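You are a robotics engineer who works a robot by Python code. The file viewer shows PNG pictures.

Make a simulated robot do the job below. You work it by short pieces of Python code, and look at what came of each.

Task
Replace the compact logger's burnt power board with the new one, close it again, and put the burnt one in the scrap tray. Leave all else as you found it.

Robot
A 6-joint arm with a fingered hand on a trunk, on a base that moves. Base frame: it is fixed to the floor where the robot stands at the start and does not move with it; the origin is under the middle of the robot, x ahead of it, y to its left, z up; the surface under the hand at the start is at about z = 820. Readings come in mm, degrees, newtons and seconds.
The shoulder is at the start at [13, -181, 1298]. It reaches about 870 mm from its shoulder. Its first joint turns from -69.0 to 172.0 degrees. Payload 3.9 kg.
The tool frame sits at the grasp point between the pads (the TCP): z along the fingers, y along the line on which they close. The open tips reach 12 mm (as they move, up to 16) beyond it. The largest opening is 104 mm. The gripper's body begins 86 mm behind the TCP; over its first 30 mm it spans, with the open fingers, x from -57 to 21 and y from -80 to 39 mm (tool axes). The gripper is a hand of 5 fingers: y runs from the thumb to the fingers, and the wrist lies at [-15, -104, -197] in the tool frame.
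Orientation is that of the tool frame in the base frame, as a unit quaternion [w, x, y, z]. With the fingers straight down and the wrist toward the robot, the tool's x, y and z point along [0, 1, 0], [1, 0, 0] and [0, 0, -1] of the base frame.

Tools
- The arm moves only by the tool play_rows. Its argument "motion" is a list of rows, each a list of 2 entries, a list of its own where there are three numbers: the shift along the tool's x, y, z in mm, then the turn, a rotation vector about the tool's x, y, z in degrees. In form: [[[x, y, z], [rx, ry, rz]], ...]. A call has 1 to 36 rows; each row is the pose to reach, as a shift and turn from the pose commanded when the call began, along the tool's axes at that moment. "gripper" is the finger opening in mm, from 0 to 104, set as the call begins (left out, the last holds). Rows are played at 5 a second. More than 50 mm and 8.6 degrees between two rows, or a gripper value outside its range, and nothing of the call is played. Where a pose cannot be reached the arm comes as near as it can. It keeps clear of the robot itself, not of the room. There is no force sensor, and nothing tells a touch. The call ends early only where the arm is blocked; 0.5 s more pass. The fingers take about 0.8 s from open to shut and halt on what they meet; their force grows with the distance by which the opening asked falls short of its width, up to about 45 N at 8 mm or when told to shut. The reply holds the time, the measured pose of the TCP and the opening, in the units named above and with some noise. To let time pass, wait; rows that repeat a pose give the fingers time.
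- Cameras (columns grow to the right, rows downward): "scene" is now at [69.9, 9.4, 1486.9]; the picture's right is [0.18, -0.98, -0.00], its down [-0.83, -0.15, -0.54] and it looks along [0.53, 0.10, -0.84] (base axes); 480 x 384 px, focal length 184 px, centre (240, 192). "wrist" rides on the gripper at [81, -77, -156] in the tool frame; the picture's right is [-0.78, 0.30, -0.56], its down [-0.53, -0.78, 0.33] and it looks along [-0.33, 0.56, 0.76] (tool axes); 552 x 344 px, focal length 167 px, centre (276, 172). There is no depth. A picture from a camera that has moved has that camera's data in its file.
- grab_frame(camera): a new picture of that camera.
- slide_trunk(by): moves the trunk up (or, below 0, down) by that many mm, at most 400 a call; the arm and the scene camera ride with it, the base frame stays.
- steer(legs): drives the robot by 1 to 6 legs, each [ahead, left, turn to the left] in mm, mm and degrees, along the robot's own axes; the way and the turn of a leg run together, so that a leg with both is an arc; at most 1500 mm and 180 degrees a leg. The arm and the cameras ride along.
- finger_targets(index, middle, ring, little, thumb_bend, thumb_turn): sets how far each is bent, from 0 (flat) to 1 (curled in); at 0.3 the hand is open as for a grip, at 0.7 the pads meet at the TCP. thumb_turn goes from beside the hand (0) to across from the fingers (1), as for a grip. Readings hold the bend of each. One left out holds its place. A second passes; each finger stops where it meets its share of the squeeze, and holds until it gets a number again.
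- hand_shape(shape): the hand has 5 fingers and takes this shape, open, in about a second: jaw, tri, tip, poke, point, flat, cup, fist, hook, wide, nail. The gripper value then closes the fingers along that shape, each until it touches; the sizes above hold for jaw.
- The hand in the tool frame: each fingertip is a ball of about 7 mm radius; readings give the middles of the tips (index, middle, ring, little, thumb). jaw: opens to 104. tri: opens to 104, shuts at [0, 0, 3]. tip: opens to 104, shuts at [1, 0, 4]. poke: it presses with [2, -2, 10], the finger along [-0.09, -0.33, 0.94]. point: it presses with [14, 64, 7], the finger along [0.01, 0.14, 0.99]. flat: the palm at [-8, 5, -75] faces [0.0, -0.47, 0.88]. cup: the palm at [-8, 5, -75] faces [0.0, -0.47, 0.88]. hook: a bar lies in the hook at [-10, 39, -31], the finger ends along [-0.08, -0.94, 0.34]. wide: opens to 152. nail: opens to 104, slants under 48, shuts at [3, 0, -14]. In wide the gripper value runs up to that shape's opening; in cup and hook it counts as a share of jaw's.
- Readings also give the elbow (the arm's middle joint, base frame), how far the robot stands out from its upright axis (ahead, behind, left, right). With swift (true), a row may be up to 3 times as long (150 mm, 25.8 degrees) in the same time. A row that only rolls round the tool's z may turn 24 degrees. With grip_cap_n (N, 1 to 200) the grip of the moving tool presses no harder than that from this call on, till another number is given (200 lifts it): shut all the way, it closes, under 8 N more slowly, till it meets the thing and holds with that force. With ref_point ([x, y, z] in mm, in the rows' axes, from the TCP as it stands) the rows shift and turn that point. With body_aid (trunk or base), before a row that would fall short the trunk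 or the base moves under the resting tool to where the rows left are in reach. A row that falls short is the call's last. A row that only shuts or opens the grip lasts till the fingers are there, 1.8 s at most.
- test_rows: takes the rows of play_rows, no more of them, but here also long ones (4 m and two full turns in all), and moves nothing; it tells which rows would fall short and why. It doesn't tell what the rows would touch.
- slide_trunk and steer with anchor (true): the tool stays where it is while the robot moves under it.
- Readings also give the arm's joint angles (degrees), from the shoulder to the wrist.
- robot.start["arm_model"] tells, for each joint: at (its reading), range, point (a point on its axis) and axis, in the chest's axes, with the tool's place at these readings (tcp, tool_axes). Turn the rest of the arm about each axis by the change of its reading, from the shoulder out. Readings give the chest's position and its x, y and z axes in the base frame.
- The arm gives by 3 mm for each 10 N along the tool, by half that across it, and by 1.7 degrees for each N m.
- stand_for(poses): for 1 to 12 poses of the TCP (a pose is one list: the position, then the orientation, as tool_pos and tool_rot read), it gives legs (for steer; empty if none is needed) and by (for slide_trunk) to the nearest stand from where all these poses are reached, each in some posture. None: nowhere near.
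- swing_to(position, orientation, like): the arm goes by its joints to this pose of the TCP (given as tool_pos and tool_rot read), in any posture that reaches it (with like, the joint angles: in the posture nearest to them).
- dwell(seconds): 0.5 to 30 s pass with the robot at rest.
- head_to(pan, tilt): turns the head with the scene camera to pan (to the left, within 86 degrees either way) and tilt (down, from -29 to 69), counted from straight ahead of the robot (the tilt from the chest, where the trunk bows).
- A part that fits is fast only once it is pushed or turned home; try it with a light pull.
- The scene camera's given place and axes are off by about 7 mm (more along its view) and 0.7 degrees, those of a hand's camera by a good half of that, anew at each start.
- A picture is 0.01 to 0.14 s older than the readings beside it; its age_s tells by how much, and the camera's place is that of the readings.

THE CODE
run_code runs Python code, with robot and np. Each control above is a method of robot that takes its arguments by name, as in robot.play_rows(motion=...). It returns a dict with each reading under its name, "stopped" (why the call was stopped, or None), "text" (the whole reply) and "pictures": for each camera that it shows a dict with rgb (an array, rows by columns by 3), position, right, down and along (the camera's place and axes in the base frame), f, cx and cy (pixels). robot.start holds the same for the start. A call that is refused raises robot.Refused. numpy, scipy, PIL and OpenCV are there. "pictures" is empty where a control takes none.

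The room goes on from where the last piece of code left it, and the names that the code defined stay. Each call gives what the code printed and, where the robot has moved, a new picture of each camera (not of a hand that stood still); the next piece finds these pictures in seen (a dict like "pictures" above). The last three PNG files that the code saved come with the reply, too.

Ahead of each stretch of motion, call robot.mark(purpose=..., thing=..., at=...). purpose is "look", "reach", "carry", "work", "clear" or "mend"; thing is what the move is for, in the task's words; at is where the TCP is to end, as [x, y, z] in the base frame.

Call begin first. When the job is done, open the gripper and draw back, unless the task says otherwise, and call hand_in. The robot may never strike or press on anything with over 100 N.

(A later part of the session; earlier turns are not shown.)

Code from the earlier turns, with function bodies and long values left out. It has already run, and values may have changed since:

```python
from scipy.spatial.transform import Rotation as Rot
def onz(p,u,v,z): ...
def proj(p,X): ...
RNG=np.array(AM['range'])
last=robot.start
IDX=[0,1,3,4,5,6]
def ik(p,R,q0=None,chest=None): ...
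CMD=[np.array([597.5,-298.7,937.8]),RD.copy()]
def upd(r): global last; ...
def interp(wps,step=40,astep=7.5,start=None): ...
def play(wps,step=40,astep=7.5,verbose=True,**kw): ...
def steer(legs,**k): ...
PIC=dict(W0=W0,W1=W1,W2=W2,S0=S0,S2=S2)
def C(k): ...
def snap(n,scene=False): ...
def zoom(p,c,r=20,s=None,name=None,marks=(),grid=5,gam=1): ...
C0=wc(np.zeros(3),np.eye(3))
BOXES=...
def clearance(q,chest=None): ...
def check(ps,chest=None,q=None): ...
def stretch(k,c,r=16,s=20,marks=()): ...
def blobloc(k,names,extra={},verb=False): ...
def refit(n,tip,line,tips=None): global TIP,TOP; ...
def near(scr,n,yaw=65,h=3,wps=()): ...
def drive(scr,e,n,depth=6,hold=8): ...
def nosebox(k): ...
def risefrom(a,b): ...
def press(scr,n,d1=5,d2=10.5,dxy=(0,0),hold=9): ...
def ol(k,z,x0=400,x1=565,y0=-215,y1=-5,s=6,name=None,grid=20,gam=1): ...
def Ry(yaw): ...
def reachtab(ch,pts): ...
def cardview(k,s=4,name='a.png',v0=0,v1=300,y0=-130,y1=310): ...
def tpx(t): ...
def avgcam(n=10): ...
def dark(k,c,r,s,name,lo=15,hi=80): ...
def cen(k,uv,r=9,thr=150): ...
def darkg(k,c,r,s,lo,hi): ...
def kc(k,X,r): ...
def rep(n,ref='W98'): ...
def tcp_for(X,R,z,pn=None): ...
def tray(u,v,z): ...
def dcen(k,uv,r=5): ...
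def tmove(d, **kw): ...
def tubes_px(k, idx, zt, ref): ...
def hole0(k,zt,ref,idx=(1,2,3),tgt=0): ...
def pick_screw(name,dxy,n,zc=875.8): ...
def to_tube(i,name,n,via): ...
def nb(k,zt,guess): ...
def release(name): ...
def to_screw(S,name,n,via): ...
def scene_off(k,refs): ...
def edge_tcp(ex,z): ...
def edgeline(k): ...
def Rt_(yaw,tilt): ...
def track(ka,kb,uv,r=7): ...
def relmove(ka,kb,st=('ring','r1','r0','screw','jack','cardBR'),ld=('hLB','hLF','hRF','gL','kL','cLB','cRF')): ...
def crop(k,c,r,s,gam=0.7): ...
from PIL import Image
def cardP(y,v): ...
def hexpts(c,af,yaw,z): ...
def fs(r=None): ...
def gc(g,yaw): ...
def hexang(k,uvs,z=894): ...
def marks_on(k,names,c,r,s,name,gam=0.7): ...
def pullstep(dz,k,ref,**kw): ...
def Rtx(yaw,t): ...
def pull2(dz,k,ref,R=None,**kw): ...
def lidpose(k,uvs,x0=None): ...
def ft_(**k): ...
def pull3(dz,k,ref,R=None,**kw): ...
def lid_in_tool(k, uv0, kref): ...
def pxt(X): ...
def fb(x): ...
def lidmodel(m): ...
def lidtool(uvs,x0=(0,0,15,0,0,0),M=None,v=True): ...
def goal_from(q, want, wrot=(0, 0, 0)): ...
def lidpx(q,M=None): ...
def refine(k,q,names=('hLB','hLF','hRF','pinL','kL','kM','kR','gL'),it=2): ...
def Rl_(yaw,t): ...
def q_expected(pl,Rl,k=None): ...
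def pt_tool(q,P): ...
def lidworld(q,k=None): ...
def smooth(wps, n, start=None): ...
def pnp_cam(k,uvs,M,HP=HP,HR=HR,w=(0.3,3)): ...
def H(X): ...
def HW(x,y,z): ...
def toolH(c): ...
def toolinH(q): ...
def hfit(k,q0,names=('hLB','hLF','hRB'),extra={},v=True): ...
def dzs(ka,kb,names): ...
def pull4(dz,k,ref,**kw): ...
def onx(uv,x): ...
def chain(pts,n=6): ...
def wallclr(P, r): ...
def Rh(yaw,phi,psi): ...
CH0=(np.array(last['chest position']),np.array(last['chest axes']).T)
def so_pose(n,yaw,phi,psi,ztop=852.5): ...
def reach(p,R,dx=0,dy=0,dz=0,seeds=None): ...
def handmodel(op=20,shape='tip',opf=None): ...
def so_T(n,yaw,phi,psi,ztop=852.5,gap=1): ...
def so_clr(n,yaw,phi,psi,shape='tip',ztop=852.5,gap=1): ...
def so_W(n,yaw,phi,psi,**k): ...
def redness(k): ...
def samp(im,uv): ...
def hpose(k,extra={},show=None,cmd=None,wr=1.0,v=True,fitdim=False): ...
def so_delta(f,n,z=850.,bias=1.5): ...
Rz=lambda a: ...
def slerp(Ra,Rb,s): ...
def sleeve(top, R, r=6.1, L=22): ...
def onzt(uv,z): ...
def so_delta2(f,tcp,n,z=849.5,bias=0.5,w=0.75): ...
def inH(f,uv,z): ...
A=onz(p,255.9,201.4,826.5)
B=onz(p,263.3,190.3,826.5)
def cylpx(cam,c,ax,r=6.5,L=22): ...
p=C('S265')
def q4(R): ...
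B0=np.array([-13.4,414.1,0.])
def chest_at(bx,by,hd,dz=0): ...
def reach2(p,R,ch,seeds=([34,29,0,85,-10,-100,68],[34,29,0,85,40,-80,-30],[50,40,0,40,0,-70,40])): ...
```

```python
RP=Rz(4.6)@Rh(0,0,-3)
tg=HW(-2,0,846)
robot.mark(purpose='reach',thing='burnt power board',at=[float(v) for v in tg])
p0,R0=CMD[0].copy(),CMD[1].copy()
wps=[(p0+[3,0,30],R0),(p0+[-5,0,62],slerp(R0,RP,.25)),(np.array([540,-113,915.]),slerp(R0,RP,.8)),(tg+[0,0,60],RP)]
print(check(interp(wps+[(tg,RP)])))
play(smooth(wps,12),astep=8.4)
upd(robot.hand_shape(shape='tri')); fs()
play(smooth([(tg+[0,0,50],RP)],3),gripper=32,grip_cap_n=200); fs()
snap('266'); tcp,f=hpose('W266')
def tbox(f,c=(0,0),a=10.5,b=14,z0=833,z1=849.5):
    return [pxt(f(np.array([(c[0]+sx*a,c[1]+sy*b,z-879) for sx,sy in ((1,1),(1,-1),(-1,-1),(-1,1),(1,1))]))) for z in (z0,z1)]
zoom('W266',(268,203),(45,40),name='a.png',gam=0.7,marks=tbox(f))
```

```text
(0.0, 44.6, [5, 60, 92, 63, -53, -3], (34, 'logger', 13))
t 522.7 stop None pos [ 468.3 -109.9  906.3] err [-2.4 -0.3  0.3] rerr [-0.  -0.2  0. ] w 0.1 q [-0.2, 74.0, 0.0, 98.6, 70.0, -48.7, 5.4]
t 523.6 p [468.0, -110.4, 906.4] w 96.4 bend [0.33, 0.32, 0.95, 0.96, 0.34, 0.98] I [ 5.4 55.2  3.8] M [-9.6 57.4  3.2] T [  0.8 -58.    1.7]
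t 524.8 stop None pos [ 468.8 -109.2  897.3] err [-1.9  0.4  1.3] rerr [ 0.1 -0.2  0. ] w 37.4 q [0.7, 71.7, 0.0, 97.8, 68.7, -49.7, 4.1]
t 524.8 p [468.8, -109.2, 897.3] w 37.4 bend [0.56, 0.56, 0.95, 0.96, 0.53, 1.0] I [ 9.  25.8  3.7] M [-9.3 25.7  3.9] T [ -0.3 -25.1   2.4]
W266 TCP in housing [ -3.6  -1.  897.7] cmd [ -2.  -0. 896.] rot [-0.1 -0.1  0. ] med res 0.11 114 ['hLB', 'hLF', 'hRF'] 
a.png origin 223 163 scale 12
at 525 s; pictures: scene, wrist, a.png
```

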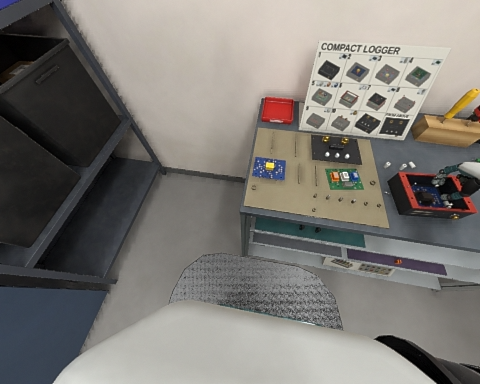

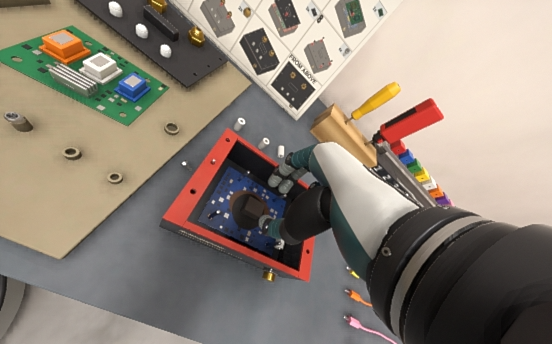

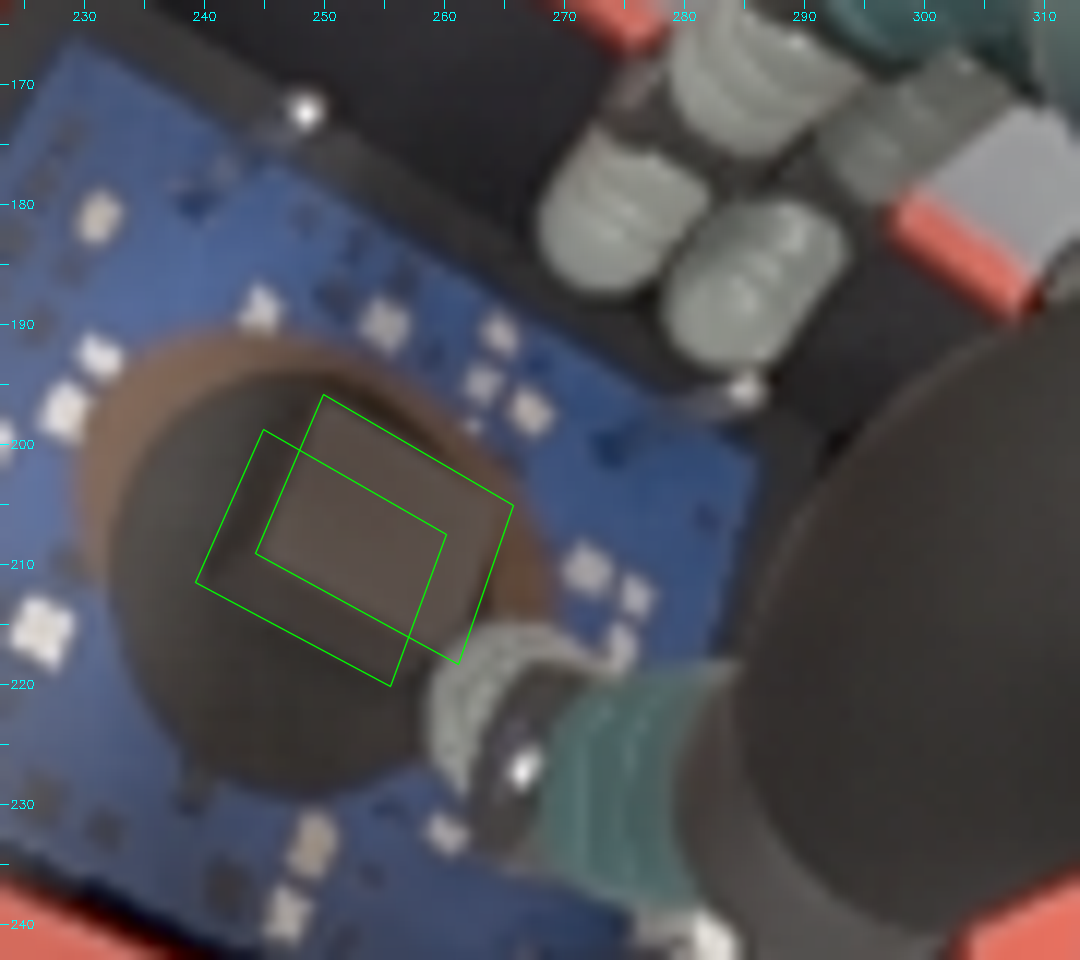

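```python
GTRI=np.array([-1.8,0.9,6.3])
def h_delta(f,tcp,Xh,Gp,w=0.5):
    X=f(np.array(Xh,float)-[0,0,879])[0]; dz=w*((last['tool_pos'][2]+1.7)-tcp[2])
    r=X-C0['position']; X=X+r*dz/(-(CMD[1]@r)[2])
    return CMD[1]@(X-Gp)
d=h_delta(f,tcp,(-1.5,0,842.5),GTRI); print(d); tgt=CMD[0]+d
play(smooth([(tgt+[-1,0,30],CMD[1]),(tgt,CMD[1])],7)); fs()
snap('267'); tcp,f=hpose('W267'); print(h_delta(f,tcp,(0,0,842.5),GTRI))
zoom('W267',(273,203),(45,40),name='a.png',gam=0.7,marks=tbox(f))
```

```text
[  1.05   2.56 -49.59]
t 526.7 stop None pos [ 469.7 -106.8  848.2] err [-2.1  0.2  1.8] rerr [ 0.1 -0.2  0. ] w 31.5 q [3.5, 61.7, 0.0, 93.6, 62.5, -51.6, -1.4]
t 526.7 p [469.7, -106.8, 848.2] w 31.5 bend [0.58, 0.58, 0.95, 0.96, 0.58, 1.0] I [ 8.9 23.8  4.2] M [-9.4 22.8  3.9] T [  0.6 -24.6   3. ]
W267 TCP in housing [ -3.3   1.9 849.4] cmd [ -0.7   2.5 846.4] rot [-0.8 -0.8 -0.2] med res 0.15 102 ['hLB', 'hLF'] 
[ 2.32 -0.17 -0.82]
a.png origin 228 163 scale 12
at 527 s; pictures: scene, wrist, a.png
```

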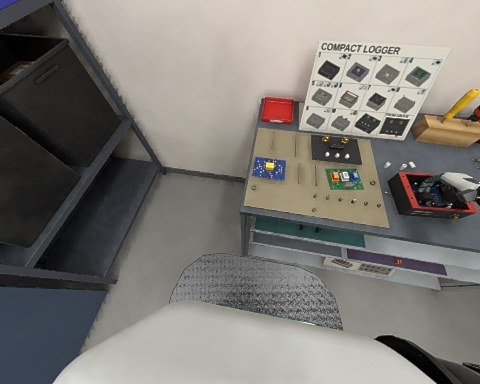

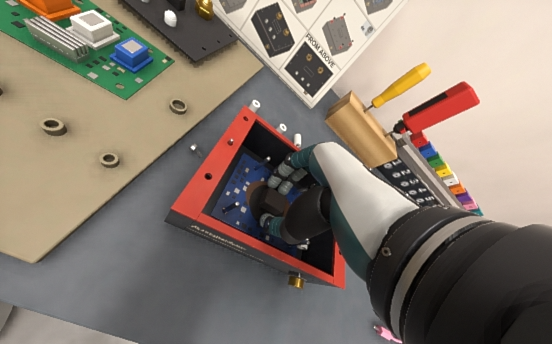

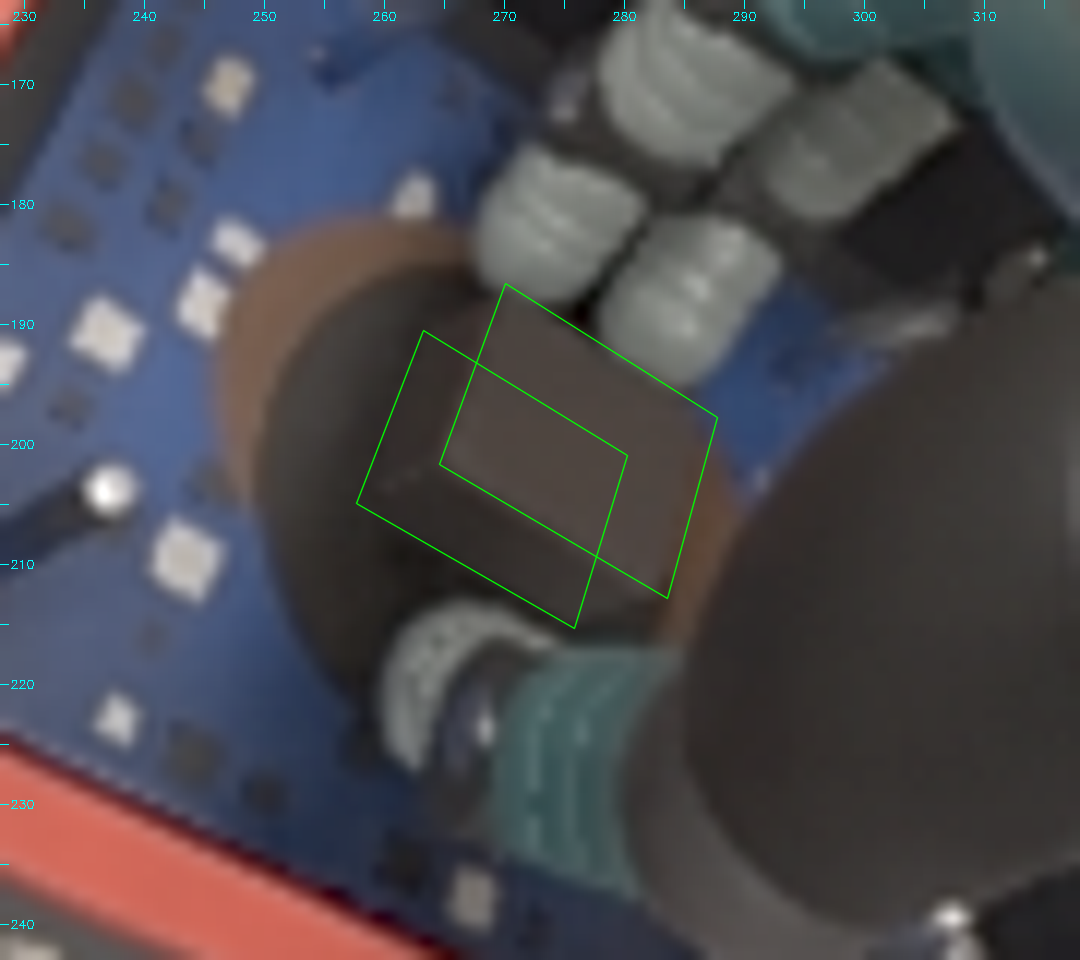

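```python
play([(CMD[0]+[2,-0.3,-1],CMD[1])],gripper=0,grip_cap_n=5); fs()
snap('268'); tcp,f=hpose('W268'); a=zoom('W268',(273,203),(40,40),s=8,gam=0.7,marks=tbox(f))
ft=np.array(last['fingertips']); PBGRIP=(CMD[0].copy(),CMD[1].copy(),tcp.copy(),np.array(last['tool_pos']))
if ft[0,1]-ft[4,1]>28:
    robot.mark(purpose='carry',thing='burnt power board',at=[826,402,840])
    p0=CMD[0].copy()
    play([(p0+[0,0,z],CMD[1]) for z in (2,5,9,13)]); fs()
    snap('269'); tcp,f=hpose('W269'); b=zoom('W269',(273,203),(40,40),s=8,gam=0.7,marks=tbox(f))
    Image.fromarray(np.hstack([a,b])).save('a.png')
```

```text
t 527.4 stop None pos [ 472.7 -106.6  846. ] err [-1.1  0.7  0.6] rerr [ 0.1 -0.2  0. ] w 17.4 q [4.6, 60.7, 0.0, 93.0, 62.0, -52.5, -2.2]
t 527.4 p [472.7, -106.6, 846.0] w 17.4 bend [0.62, 0.62, 0.95, 0.96, 0.63, 1.0] I [ 9.  16.8  3.8] M [-9.1 16.8  5.3] T [ -0.1 -17.7   3.2]
W268 TCP in housing [ -0.9   1.7 847.9] cmd [  1.2   2.  845.4] rot [-0.8 -0.8 -0.2] med res 0.16 103 ['hLB', 'hLF'] 
t 528.8 stop None pos [ 473.2 -107.6  859.3] err [-0.6 -0.3  0.9] rerr [ 0.1 -0.2  0. ] w 15.8 q [4.3, 62.7, 0.0, 94.1, 63.1, -52.6, -0.8]
t 528.8 p [473.2, -107.6, 859.3] w 15.8 bend [0.63, 0.63, 1.0, 1.0, 0.64, 1.0] I [ 8.5 16.3  3.8] M [-8.2 16.3  4.5] T [ -0.5 -17.1   2.7]
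W269 TCP in housing [ -0.4   1.  860.4] cmd [  1.2   2.  858.4] rot [-0.7 -0.8 -0.1] med res 0.18 110 ['hLB', 'hLF', 'hRF']
at 529 s; pictures: scene, wrist, a.png
```

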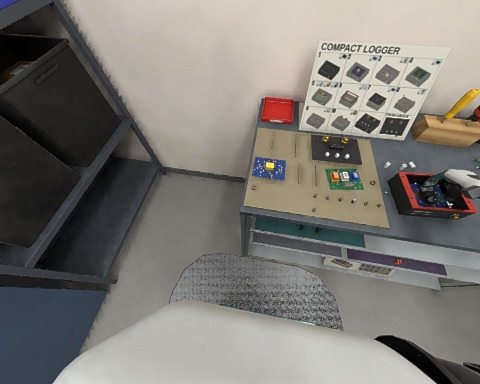

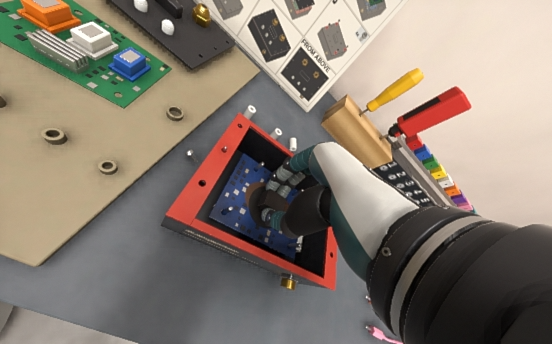

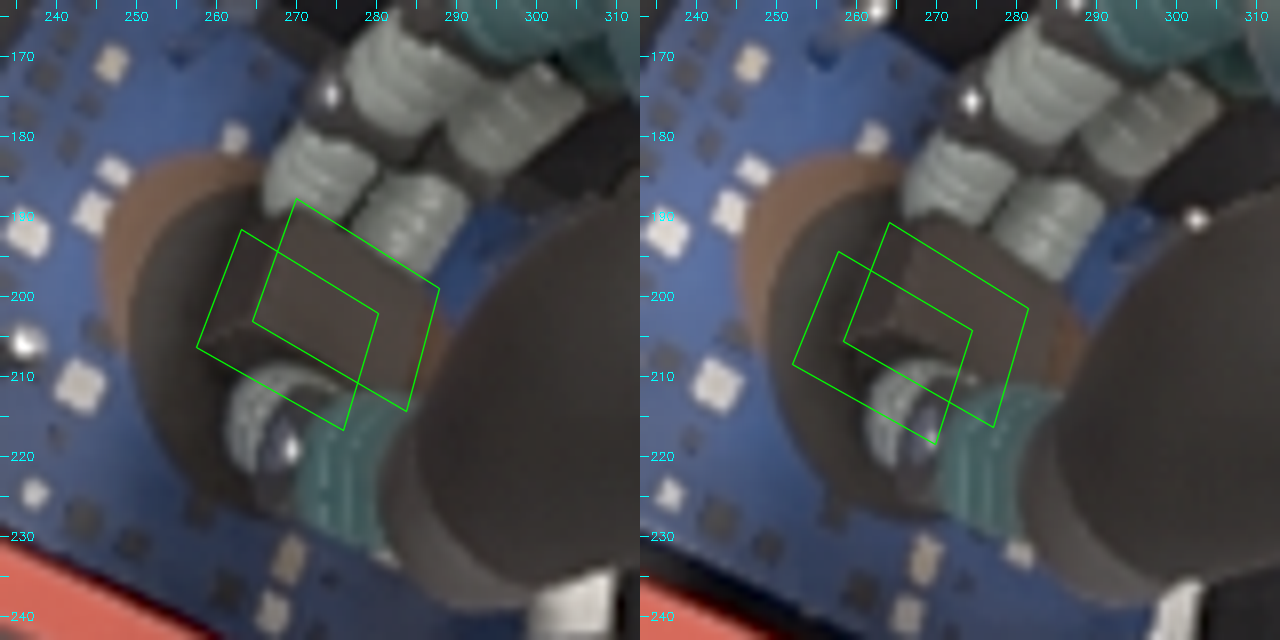

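```python
p0=CMD[0].copy()
play([(p0+[0,0,z],CMD[1]) for z in (4,9,14,19,25,33,44,57,68,75)]); fs()
snap('270'); tcp,f=hpose('W270')
zoom('W270',(262,205),(75,60),name='a.png',gam=0.7)
```

```text
t 531.2 stop None pos [ 470.6 -107.   934.2] err [-3.2  0.3  0.8] rerr [-0.  -0.2  0. ] w 15.6 q [-1.0, 79.7, 0.0, 100.3, 73.8, -47.5, 7.9]
t 531.2 p [470.6, -107.0, 934.2] w 15.6 bend [0.63, 0.62, 1.0, 1.0, 0.64, 1.0] I [ 8.5 16.3  3.8] M [-7.6 16.6  5.1] T [ -0.5 -17.1   2.7]
W270 TCP in housing [ -1.    0.7 934.8] cmd [  1.2   2.  933.4] rot [-0.3 -0.2 -0.1] med res 0.11 94 ['hLB', 'hLF'] 
a.png origin 187 145 scale 8
at 531 s; pictures: scene, wrist, a.png
```

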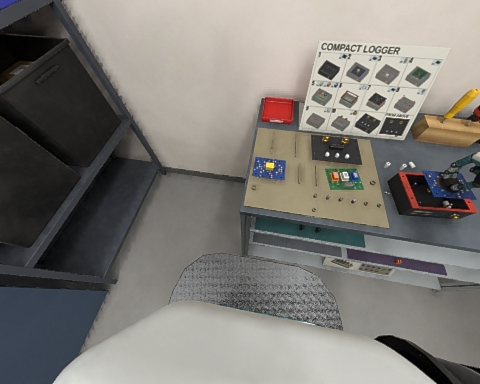

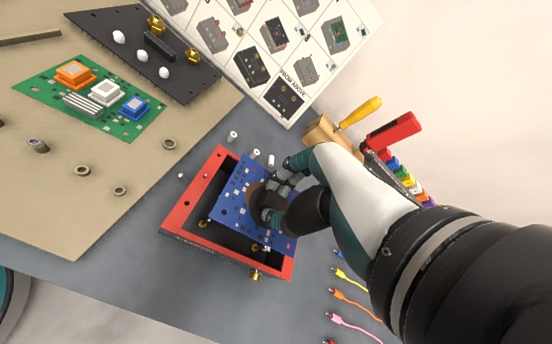

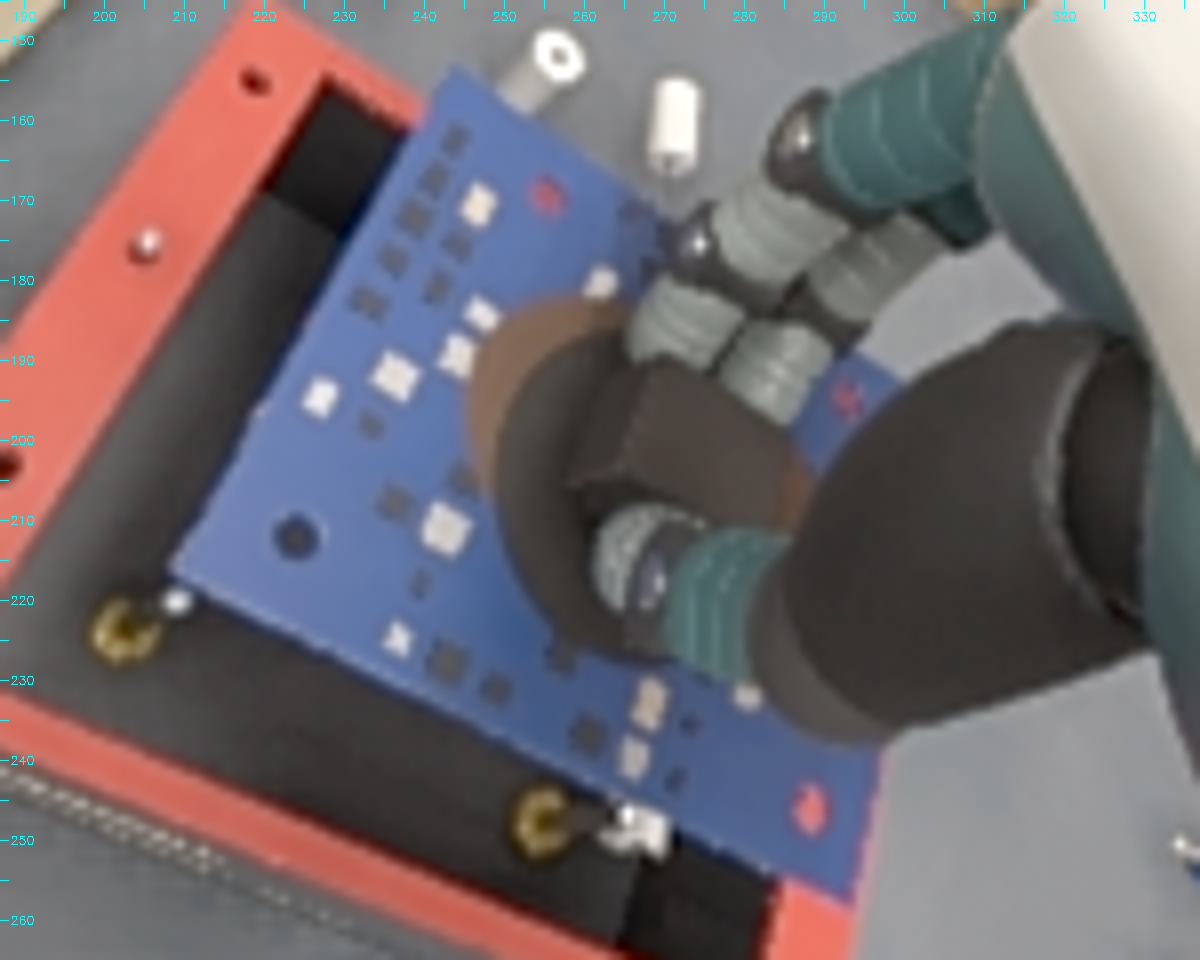

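```python
print(last['elbow'],last['stands out'])
r=steer([[0,0,45]]); fs()
snap('271',True)
Image.fromarray(PIC['W271']['rgb']).resize((1656,1032),Image.BICUBIC).save('a.png')
Image.fromarray(PIC['S271']['rgb']).resize((1440,1152),Image.BICUBIC).save('b.png')
```

```text
[42.7, -93.3, 1145.8] [534.0, 311.0, 284.0, 589.0]
None [-10.9, 413.2, 45.9] [698.3, 387.1, 933.6] [0.009, 0.344, 0.939, 0.026] [534.0, 284.0, 284.0, 590.0] [-17.6, 401.7, 1205.7]
t 533.8 p [698.3, 387.1, 933.6] w 15.6 bend [0.63, 0.62, 1.0, 1.0, 0.64, 1.0] I [ 8.5 16.3  3.8] M [-7.6 16.6  5.1] T [ -0.5 -17.1   2.7]
at 534 s; pictures: scene, wrist, a.png, b.png
```

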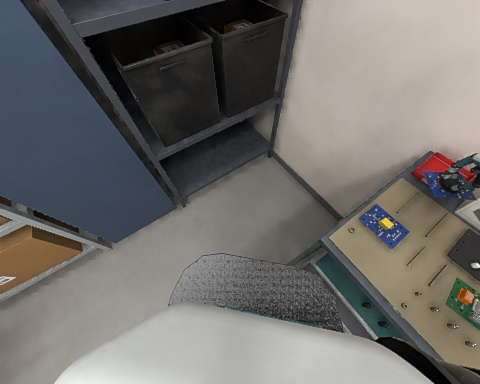

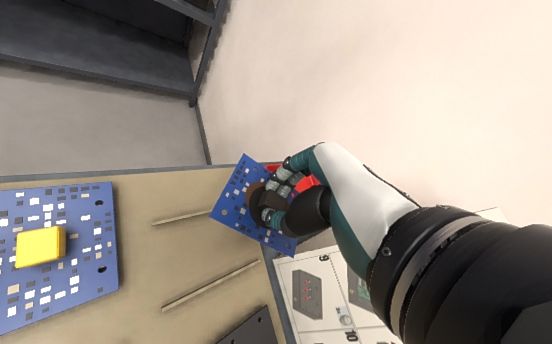

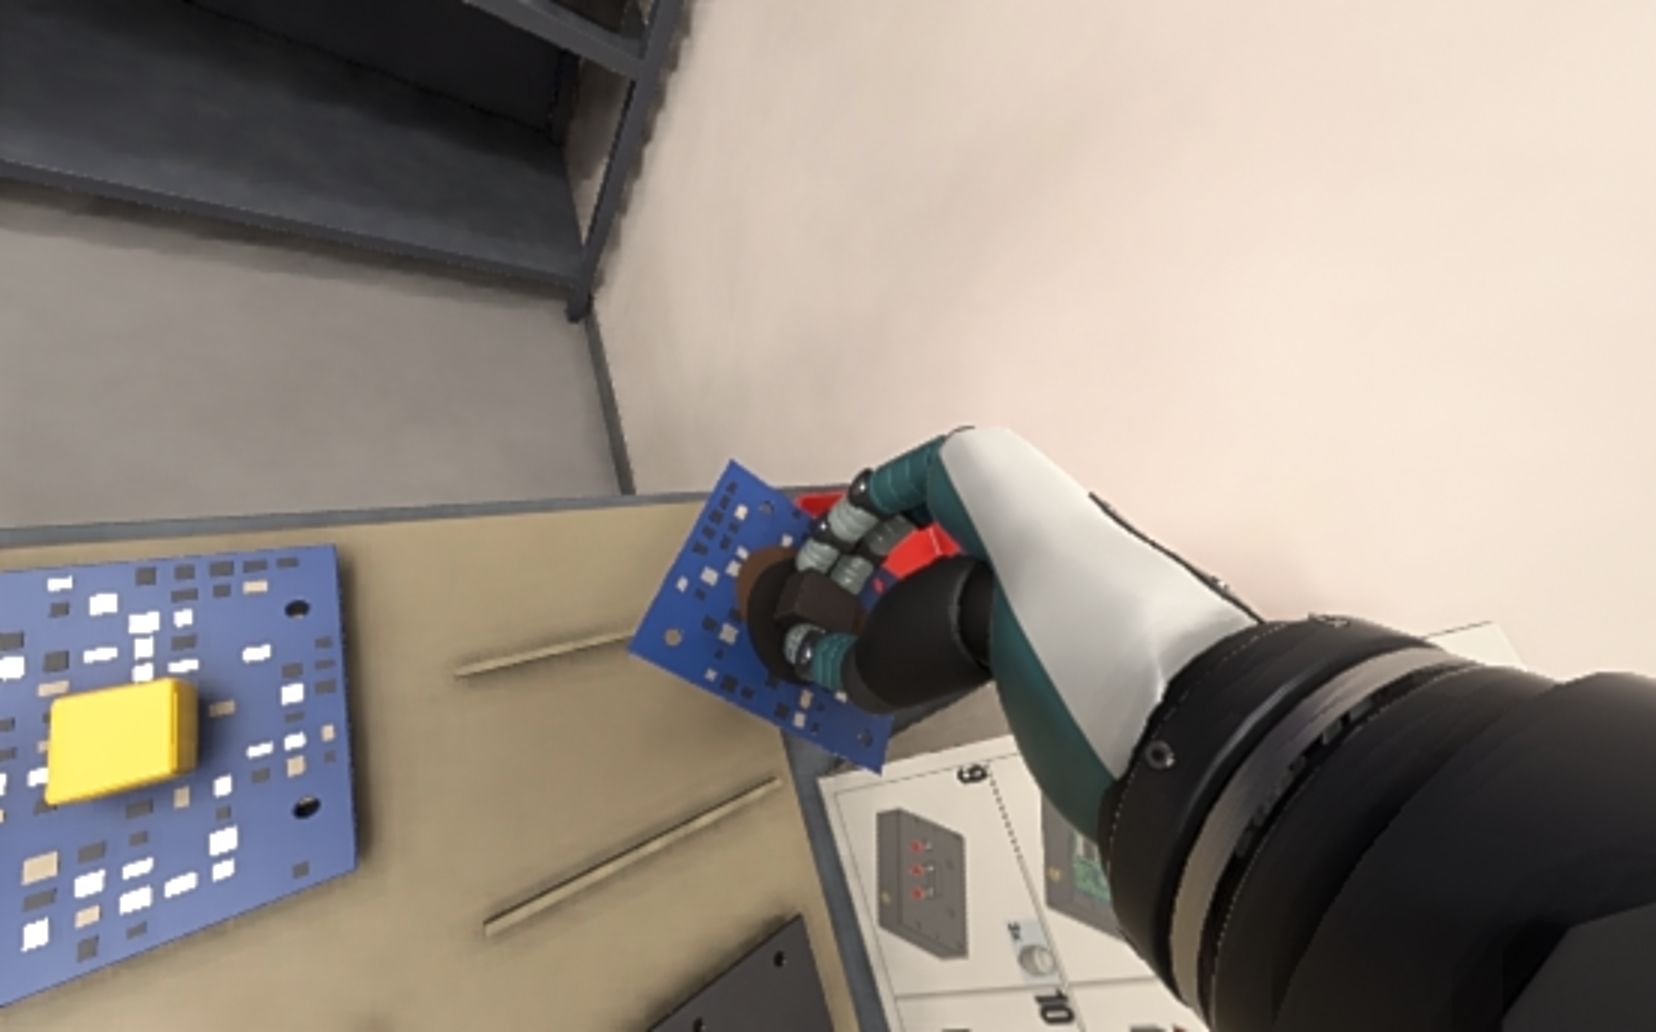

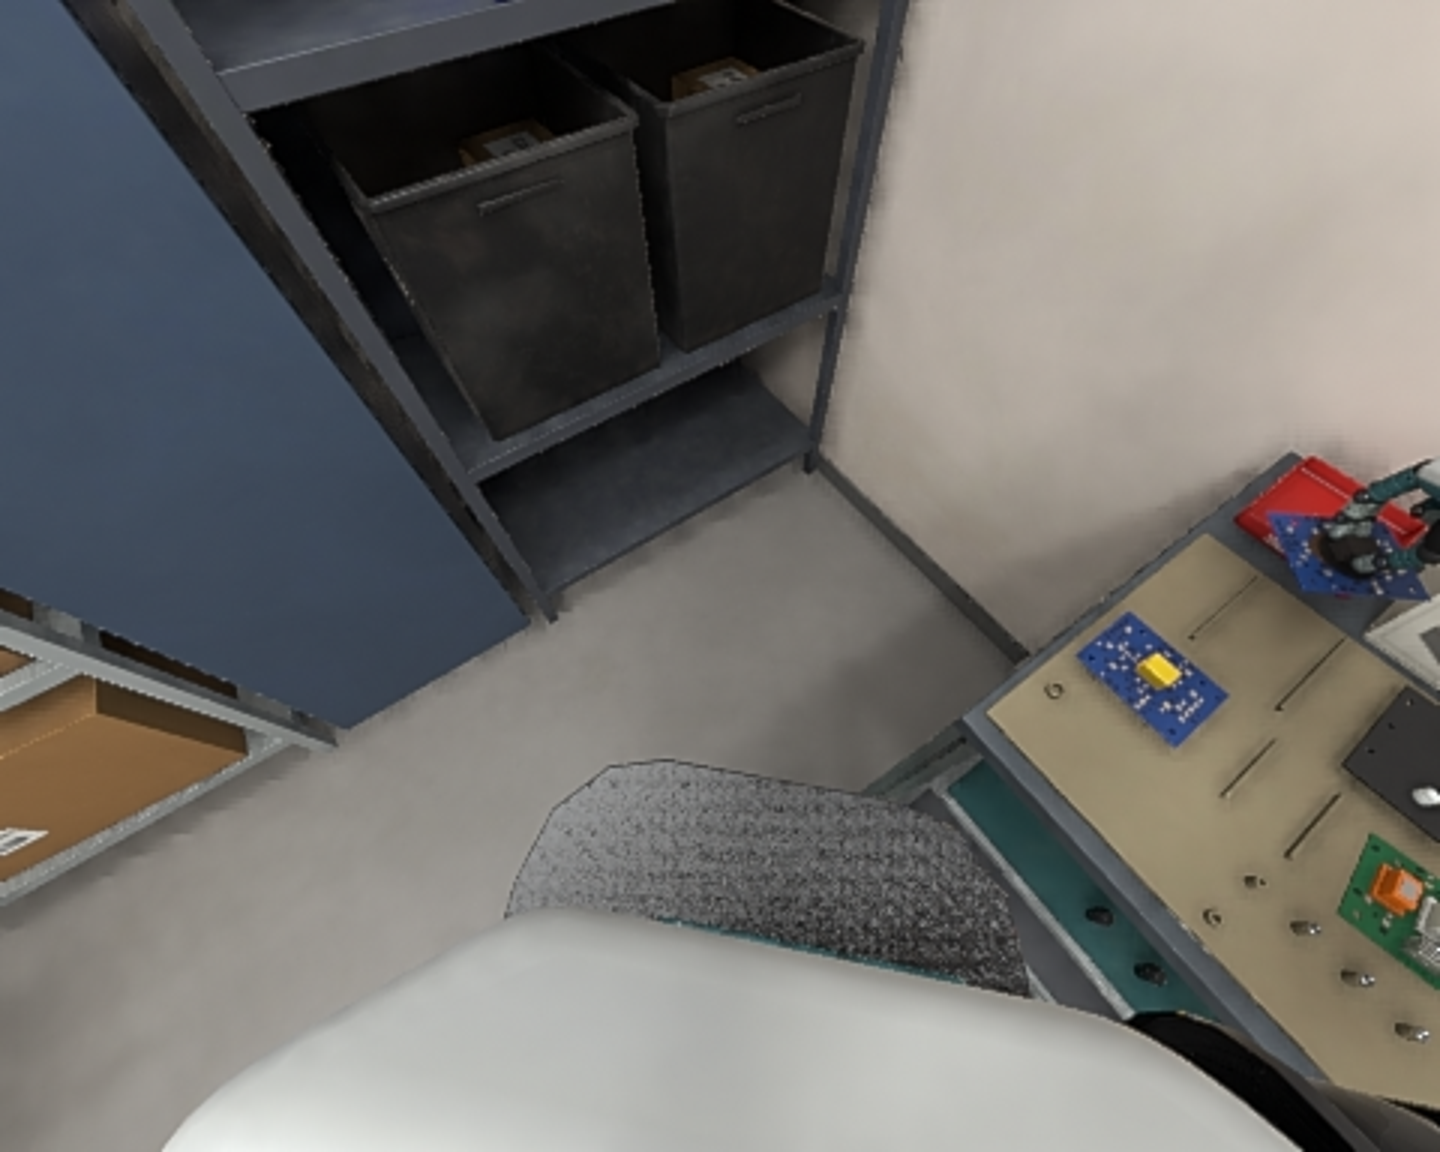

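```python
p0,R0=CMD[0].copy(),CMD[1].copy(); R1=Rh(0,0,-3)
wps=[(np.array([790,398,920.]),slerp(R0,R1,.8)),(np.array([832,402,878.]),R1)]
print(check(interp(wps+[(np.array([832,402,838.]),R1)])))
play(smooth(wps,11)); fs()
snap('272',True)
zoom('W272',(268,200),(110,85),name='a.png')
zoom('S272',(445,175),(35,35),name='b.png')
```

```text
(0.0, 40.7, [46, 33, 46, 5, -57, 28], (72, 'wall', 13))
t 536.5 stop None pos [831.9 403.8 876.7] err [-0.1  1.8 -1.3] rerr [ 0.2 -0.2  0.1] w 15.8 q [45.6, 34.2, 0.0, 54.8, 6.9, -65.1, 28.4]
t 536.5 p [831.9, 403.8, 876.7] w 15.8 bend [0.63, 0.63, 1.0, 1.0, 0.64, 1.0] I [ 8.5 16.3  3.8] M [-8.9 15.5  3.8] T [ -0.5 -17.1   2.7]
a.png origin 158 115 scale 5
b.png origin 410 140 scale 14
at 537 s; pictures: scene, wrist, a.png, b.png
```

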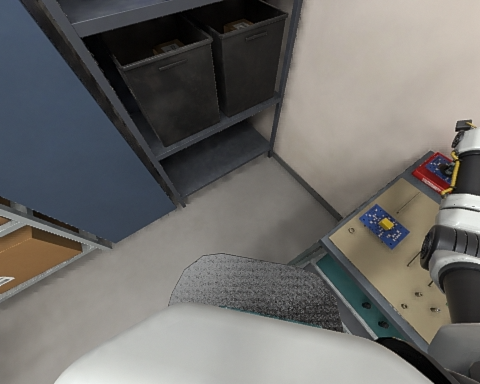

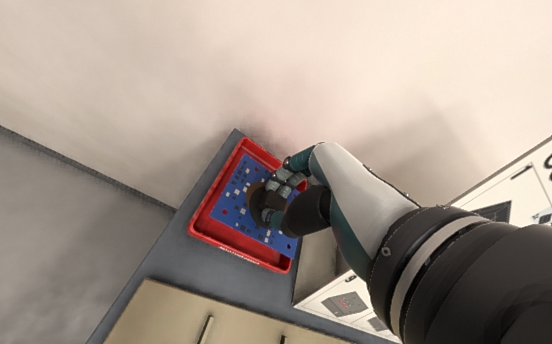

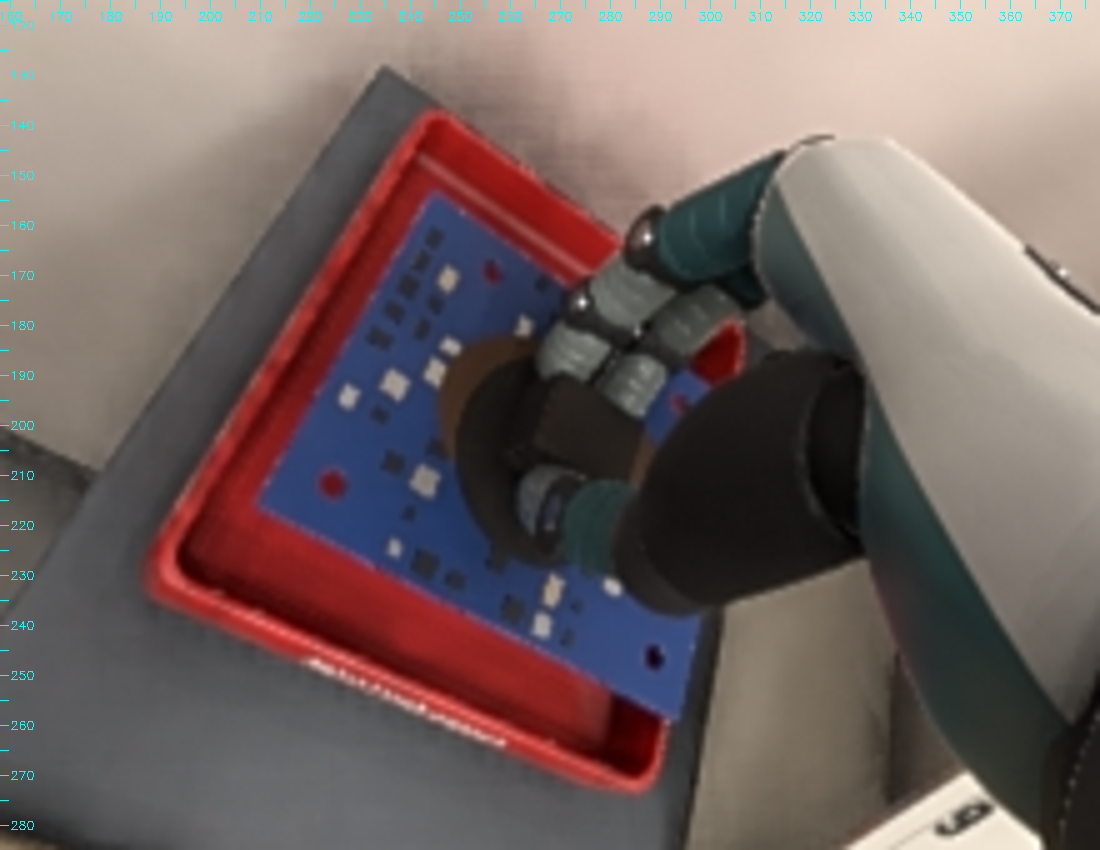

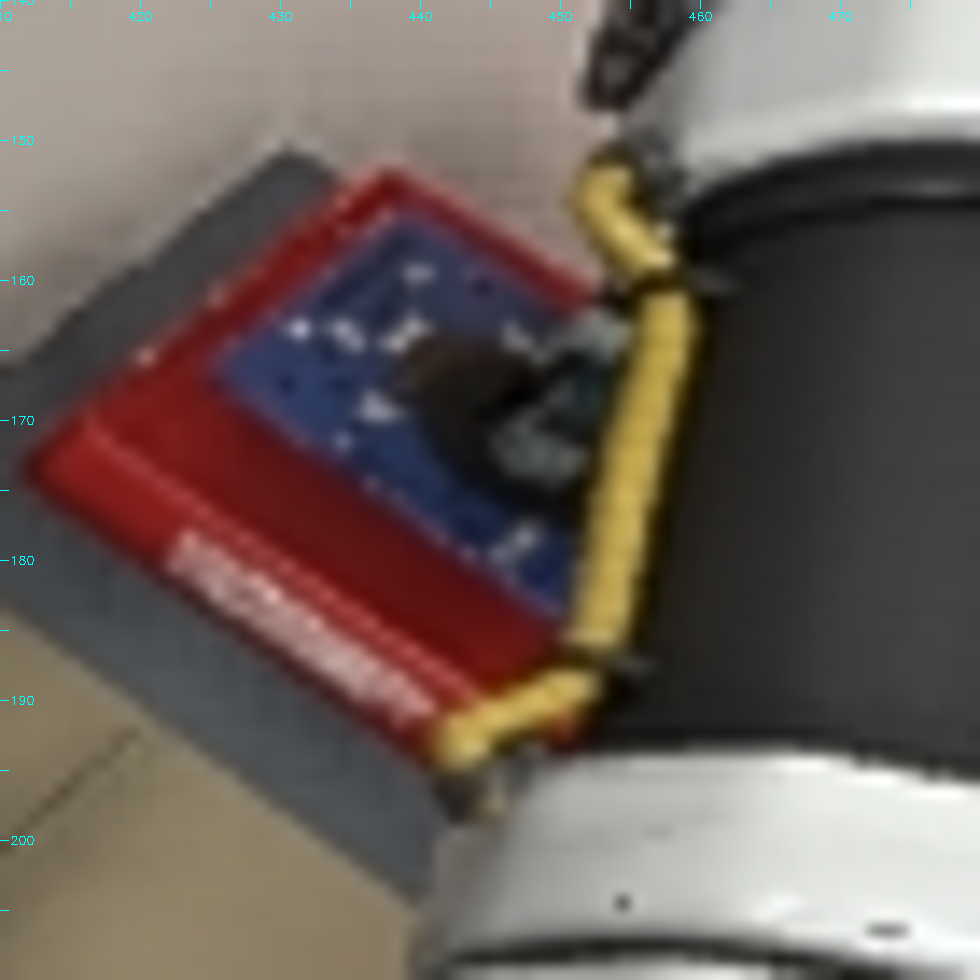

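```python
p=C('W272'); s=C('S272'); s0=C('S265')
# rim corners (middle of the rim)
for z in (842,846,850):
    print(z,[np.round(onz(p,*uv,z)[:2]).tolist() for uv in [(245,138),(189,229.5),(289,273.5),(307,181)]], [np.round(onz(s0,*uv,z)[:2]).tolist() for uv in [(265.5,96.5),(262,117.5),(292.5,120.5),(293.5,99)]])
for uv in [(244,153.2),(208.5,216.5),(293.5,258.5)]:
    print([np.round(onz(p,*uv,z)[:2]).tolist() for z in (861,864)])
```

```text
842 [[919.0, 465.0], [774.0, 467.0], [774.0, 334.0], [922.0, 334.0]] [[928.0, 468.0], [776.0, 466.0], [776.0, 334.0], [928.0, 336.0]]
846 [[915.0, 466.0], [773.0, 467.0], [773.0, 337.0], [918.0, 338.0]] [[922.0, 468.0], [771.0, 466.0], [771.0, 335.0], [922.0, 336.0]]
850 [[912.0, 466.0], [772.0, 468.0], [773.0, 340.0], [914.0, 341.0]] [[915.0, 467.0], [766.0, 466.0], [766.0, 336.0], [915.0, 337.0]]
[[879.0, 459.0], [876.0, 459.0]]
[[788.0, 459.0], [787.0, 460.0]]
[[788.0, 346.0], [787.0, 349.0]]
at 537 s; pictures: none, as the robot has not moved
```

```python
for uv in [(241.5,146.5),(273,170),(277,262),(280,252)]: print(np.round(onz(p,*uv,825)))
p0=CMD[0].copy()
play(smooth([(np.array([835,401.5,852.]),CMD[1]),(np.array([835,401.5,842.]),CMD[1])],6)); fs()
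snap('273'); zoom('W273',(268,200),(110,85),name='a.png')
def bholes(k,uvs=((224.0,212.2),(255.6,169.6),(288.5,246.3))):
    return [np.round(track('W272',k,np.array(uv)),1).tolist() for uv in ((236.5,192),(243,211),(247,170.5),(266,239.5))]
print(bholes('W273'))
```

```text
[915. 462. 825.]
[912. 397. 825.]
[784. 344. 825.]
[797. 343. 825.]
t 538.2 stop None pos [835.8 402.6 841. ] err [ 0.8  1.1 -1. ] rerr [ 0.2 -0.2  0.1] w 16.3 q [46.2, 32.7, 0.0, 47.5, 5.5, -58.3, 28.3]
t 538.2 p [835.8, 402.6, 841.0] w 16.3 bend [0.63, 0.63, 1.0, 1.0, 0.64, 1.0] I [ 8.5 16.3  3.8] M [-8.9 15.5  3.8] T [ -0.5 -17.1   2.7]
a.png origin 158 115 scale 5
[[-0.10000000149011612, 0.20000000298023224], [0.0, -0.0], [-0.10000000149011612, 0.20000000298023224], [0.10000000149011612, -0.10000000149011612]]
at 538 s; pictures: scene, wrist, a.png
```

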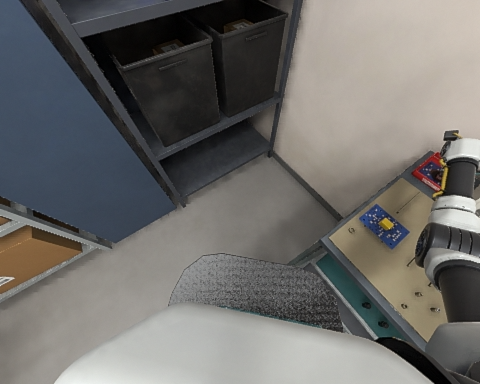

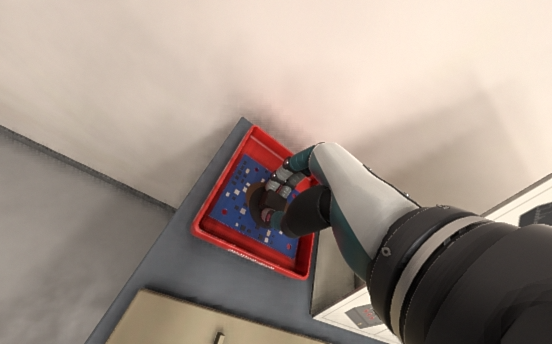

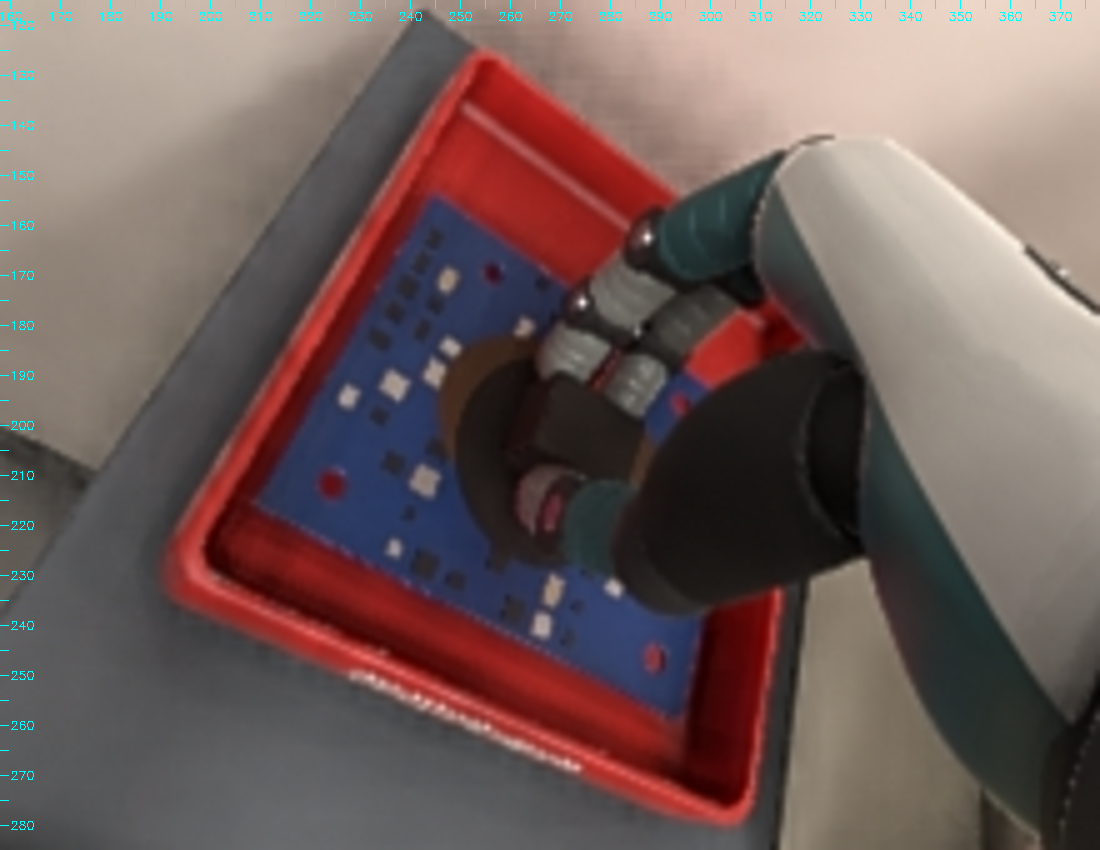

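```python
p0=CMD[0].copy()
play([(p0-[0,0,2.5],CMD[1]),(p0-[0,0,3.5],CMD[1])]); fs()
snap('274'); print(bholes('W274'))
robot.mark(purpose='clear',thing='burnt power board',at=[700,387,930])
play([(CMD[0],CMD[1])],gripper=34,grip_cap_n=20); fs()
snap('275'); print(bholes('W275'))
zoom('W275',(268,200),(110,85),name='a.png')
B1=np.array([-10.9,413.2,0]); CH1=(np.array(last['chest position']),np.array(last['chest axes']).T)
def chest_at(bx,by,hd,dz=0):
    Rb=Rz(hd-45.9); return (np.array([bx,by,dz])+Rb@(CH1[0]-B1),Rb@CH1[1])
P_=dict(new=((510,405,852),Ry(0)),new20=((510,405,852),Ry(20)),h0=(HW(0,0,835),Ry(4.6)),h85=(HW(5,0,870),Ry(-85.4)),h85u=(HW(5,0,920),Ry(-85.4)),hFR=(HW(-34,-45,878),Ry(40)),s1=((600,-20,840),Ry(-45)),s3=((618,-116,830),Ry(-71)),ru1=((630,-120,830),Rh(0,-47,0)),ru2=((630,-120,835),Rh(0,38,0)),mb=((515,140,844),Ry(-81)),lid=((676,129,850),Ry(-58)))
for hd in (10,20,28):
    print(hd,{n:reach2(*v,chest_at(-11,413,hd))[:2] for n,v in P_.items()})
```

```text
t 538.8 stop None pos [836.2 403.6 839.9] err [1.2 2.1 1.4] rerr [ 0.2 -0.2  0.2] w 16.4 q [46.4, 32.5, 0.0, 46.8, 5.4, -57.7, 28.3]
t 538.8 p [836.2, 403.6, 839.9] w 16.4 bend [0.63, 0.63, 1.0, 1.0, 0.64, 1.0] I [ 8.5 16.3  3.8] M [-8.9 15.5  3.8] T [ -0.5 -17.1   2.7]
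[[-0.20000000298023224, 0.4000000059604645], [0.20000000298023224, -0.0], [-0.10000000149011612, 0.4000000059604645], [0.699999988079071, 0.20000000298023224]]
t 540.2 stop None pos [834.8 404.3 838.3] err [-0.2  2.8 -0.2] rerr [ 0.2 -0.2  0.2] w 36.9 q [46.5, 32.5, 0.0, 46.6, 5.4, -57.6, 28.3]
t 540.2 p [834.8, 404.3, 838.3] w 36.9 bend [0.56, 0.56, 0.96, 0.97, 0.53, 1.0] I [ 8.8 24.6  3.6] M [-8.5 24.7  4.5] T [ -0.3 -28.3   2.6]
[[0.5, 0.20000000298023224], [0.699999988079071, 0.0], [0.699999988079071, 0.30000001192092896], [-0.6000000238418579, 6.5]]
a.png origin 158 115 scale 5
10 {'new': (27, 0), 'new20': (4, 0), 'h0': (19, 37), 'h85': (0, 12), 'h85u': (0, 6), 'hFR': (0, 19), 's1': (0, 36), 's3': (0, 40), 'ru1': (0, 53), 'ru2': (54, 20), 'mb': (0, 6), 'lid': (0, 31)}
20 {'new': (0, 5), 'new20': (0, 12), 'h0': (61, 0), 'h85': (26, 26), 'h85u': (39, 17), 'hFR': (29, 0), 's1': (0, 38), 's3': (0, 38), 'ru1': (0, 63), 'ru2': (46, 20), 'mb': (8, 0), 'lid': (0, 26)}
28 {'new': (0, 16), 'new20': (0, 23), 'h0': (83, 0), 'h85': (71, 26), 'h85u': (86, 16), 'hFR': (39, 0), 's1': (15, 39), 's3': (0, 40), 'ru1': (0, 55), 'ru2': (44, 17), 'mb': (24, 0), 'lid': (0, 22)}
at 540 s; pictures: scene, wrist, a.png
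```

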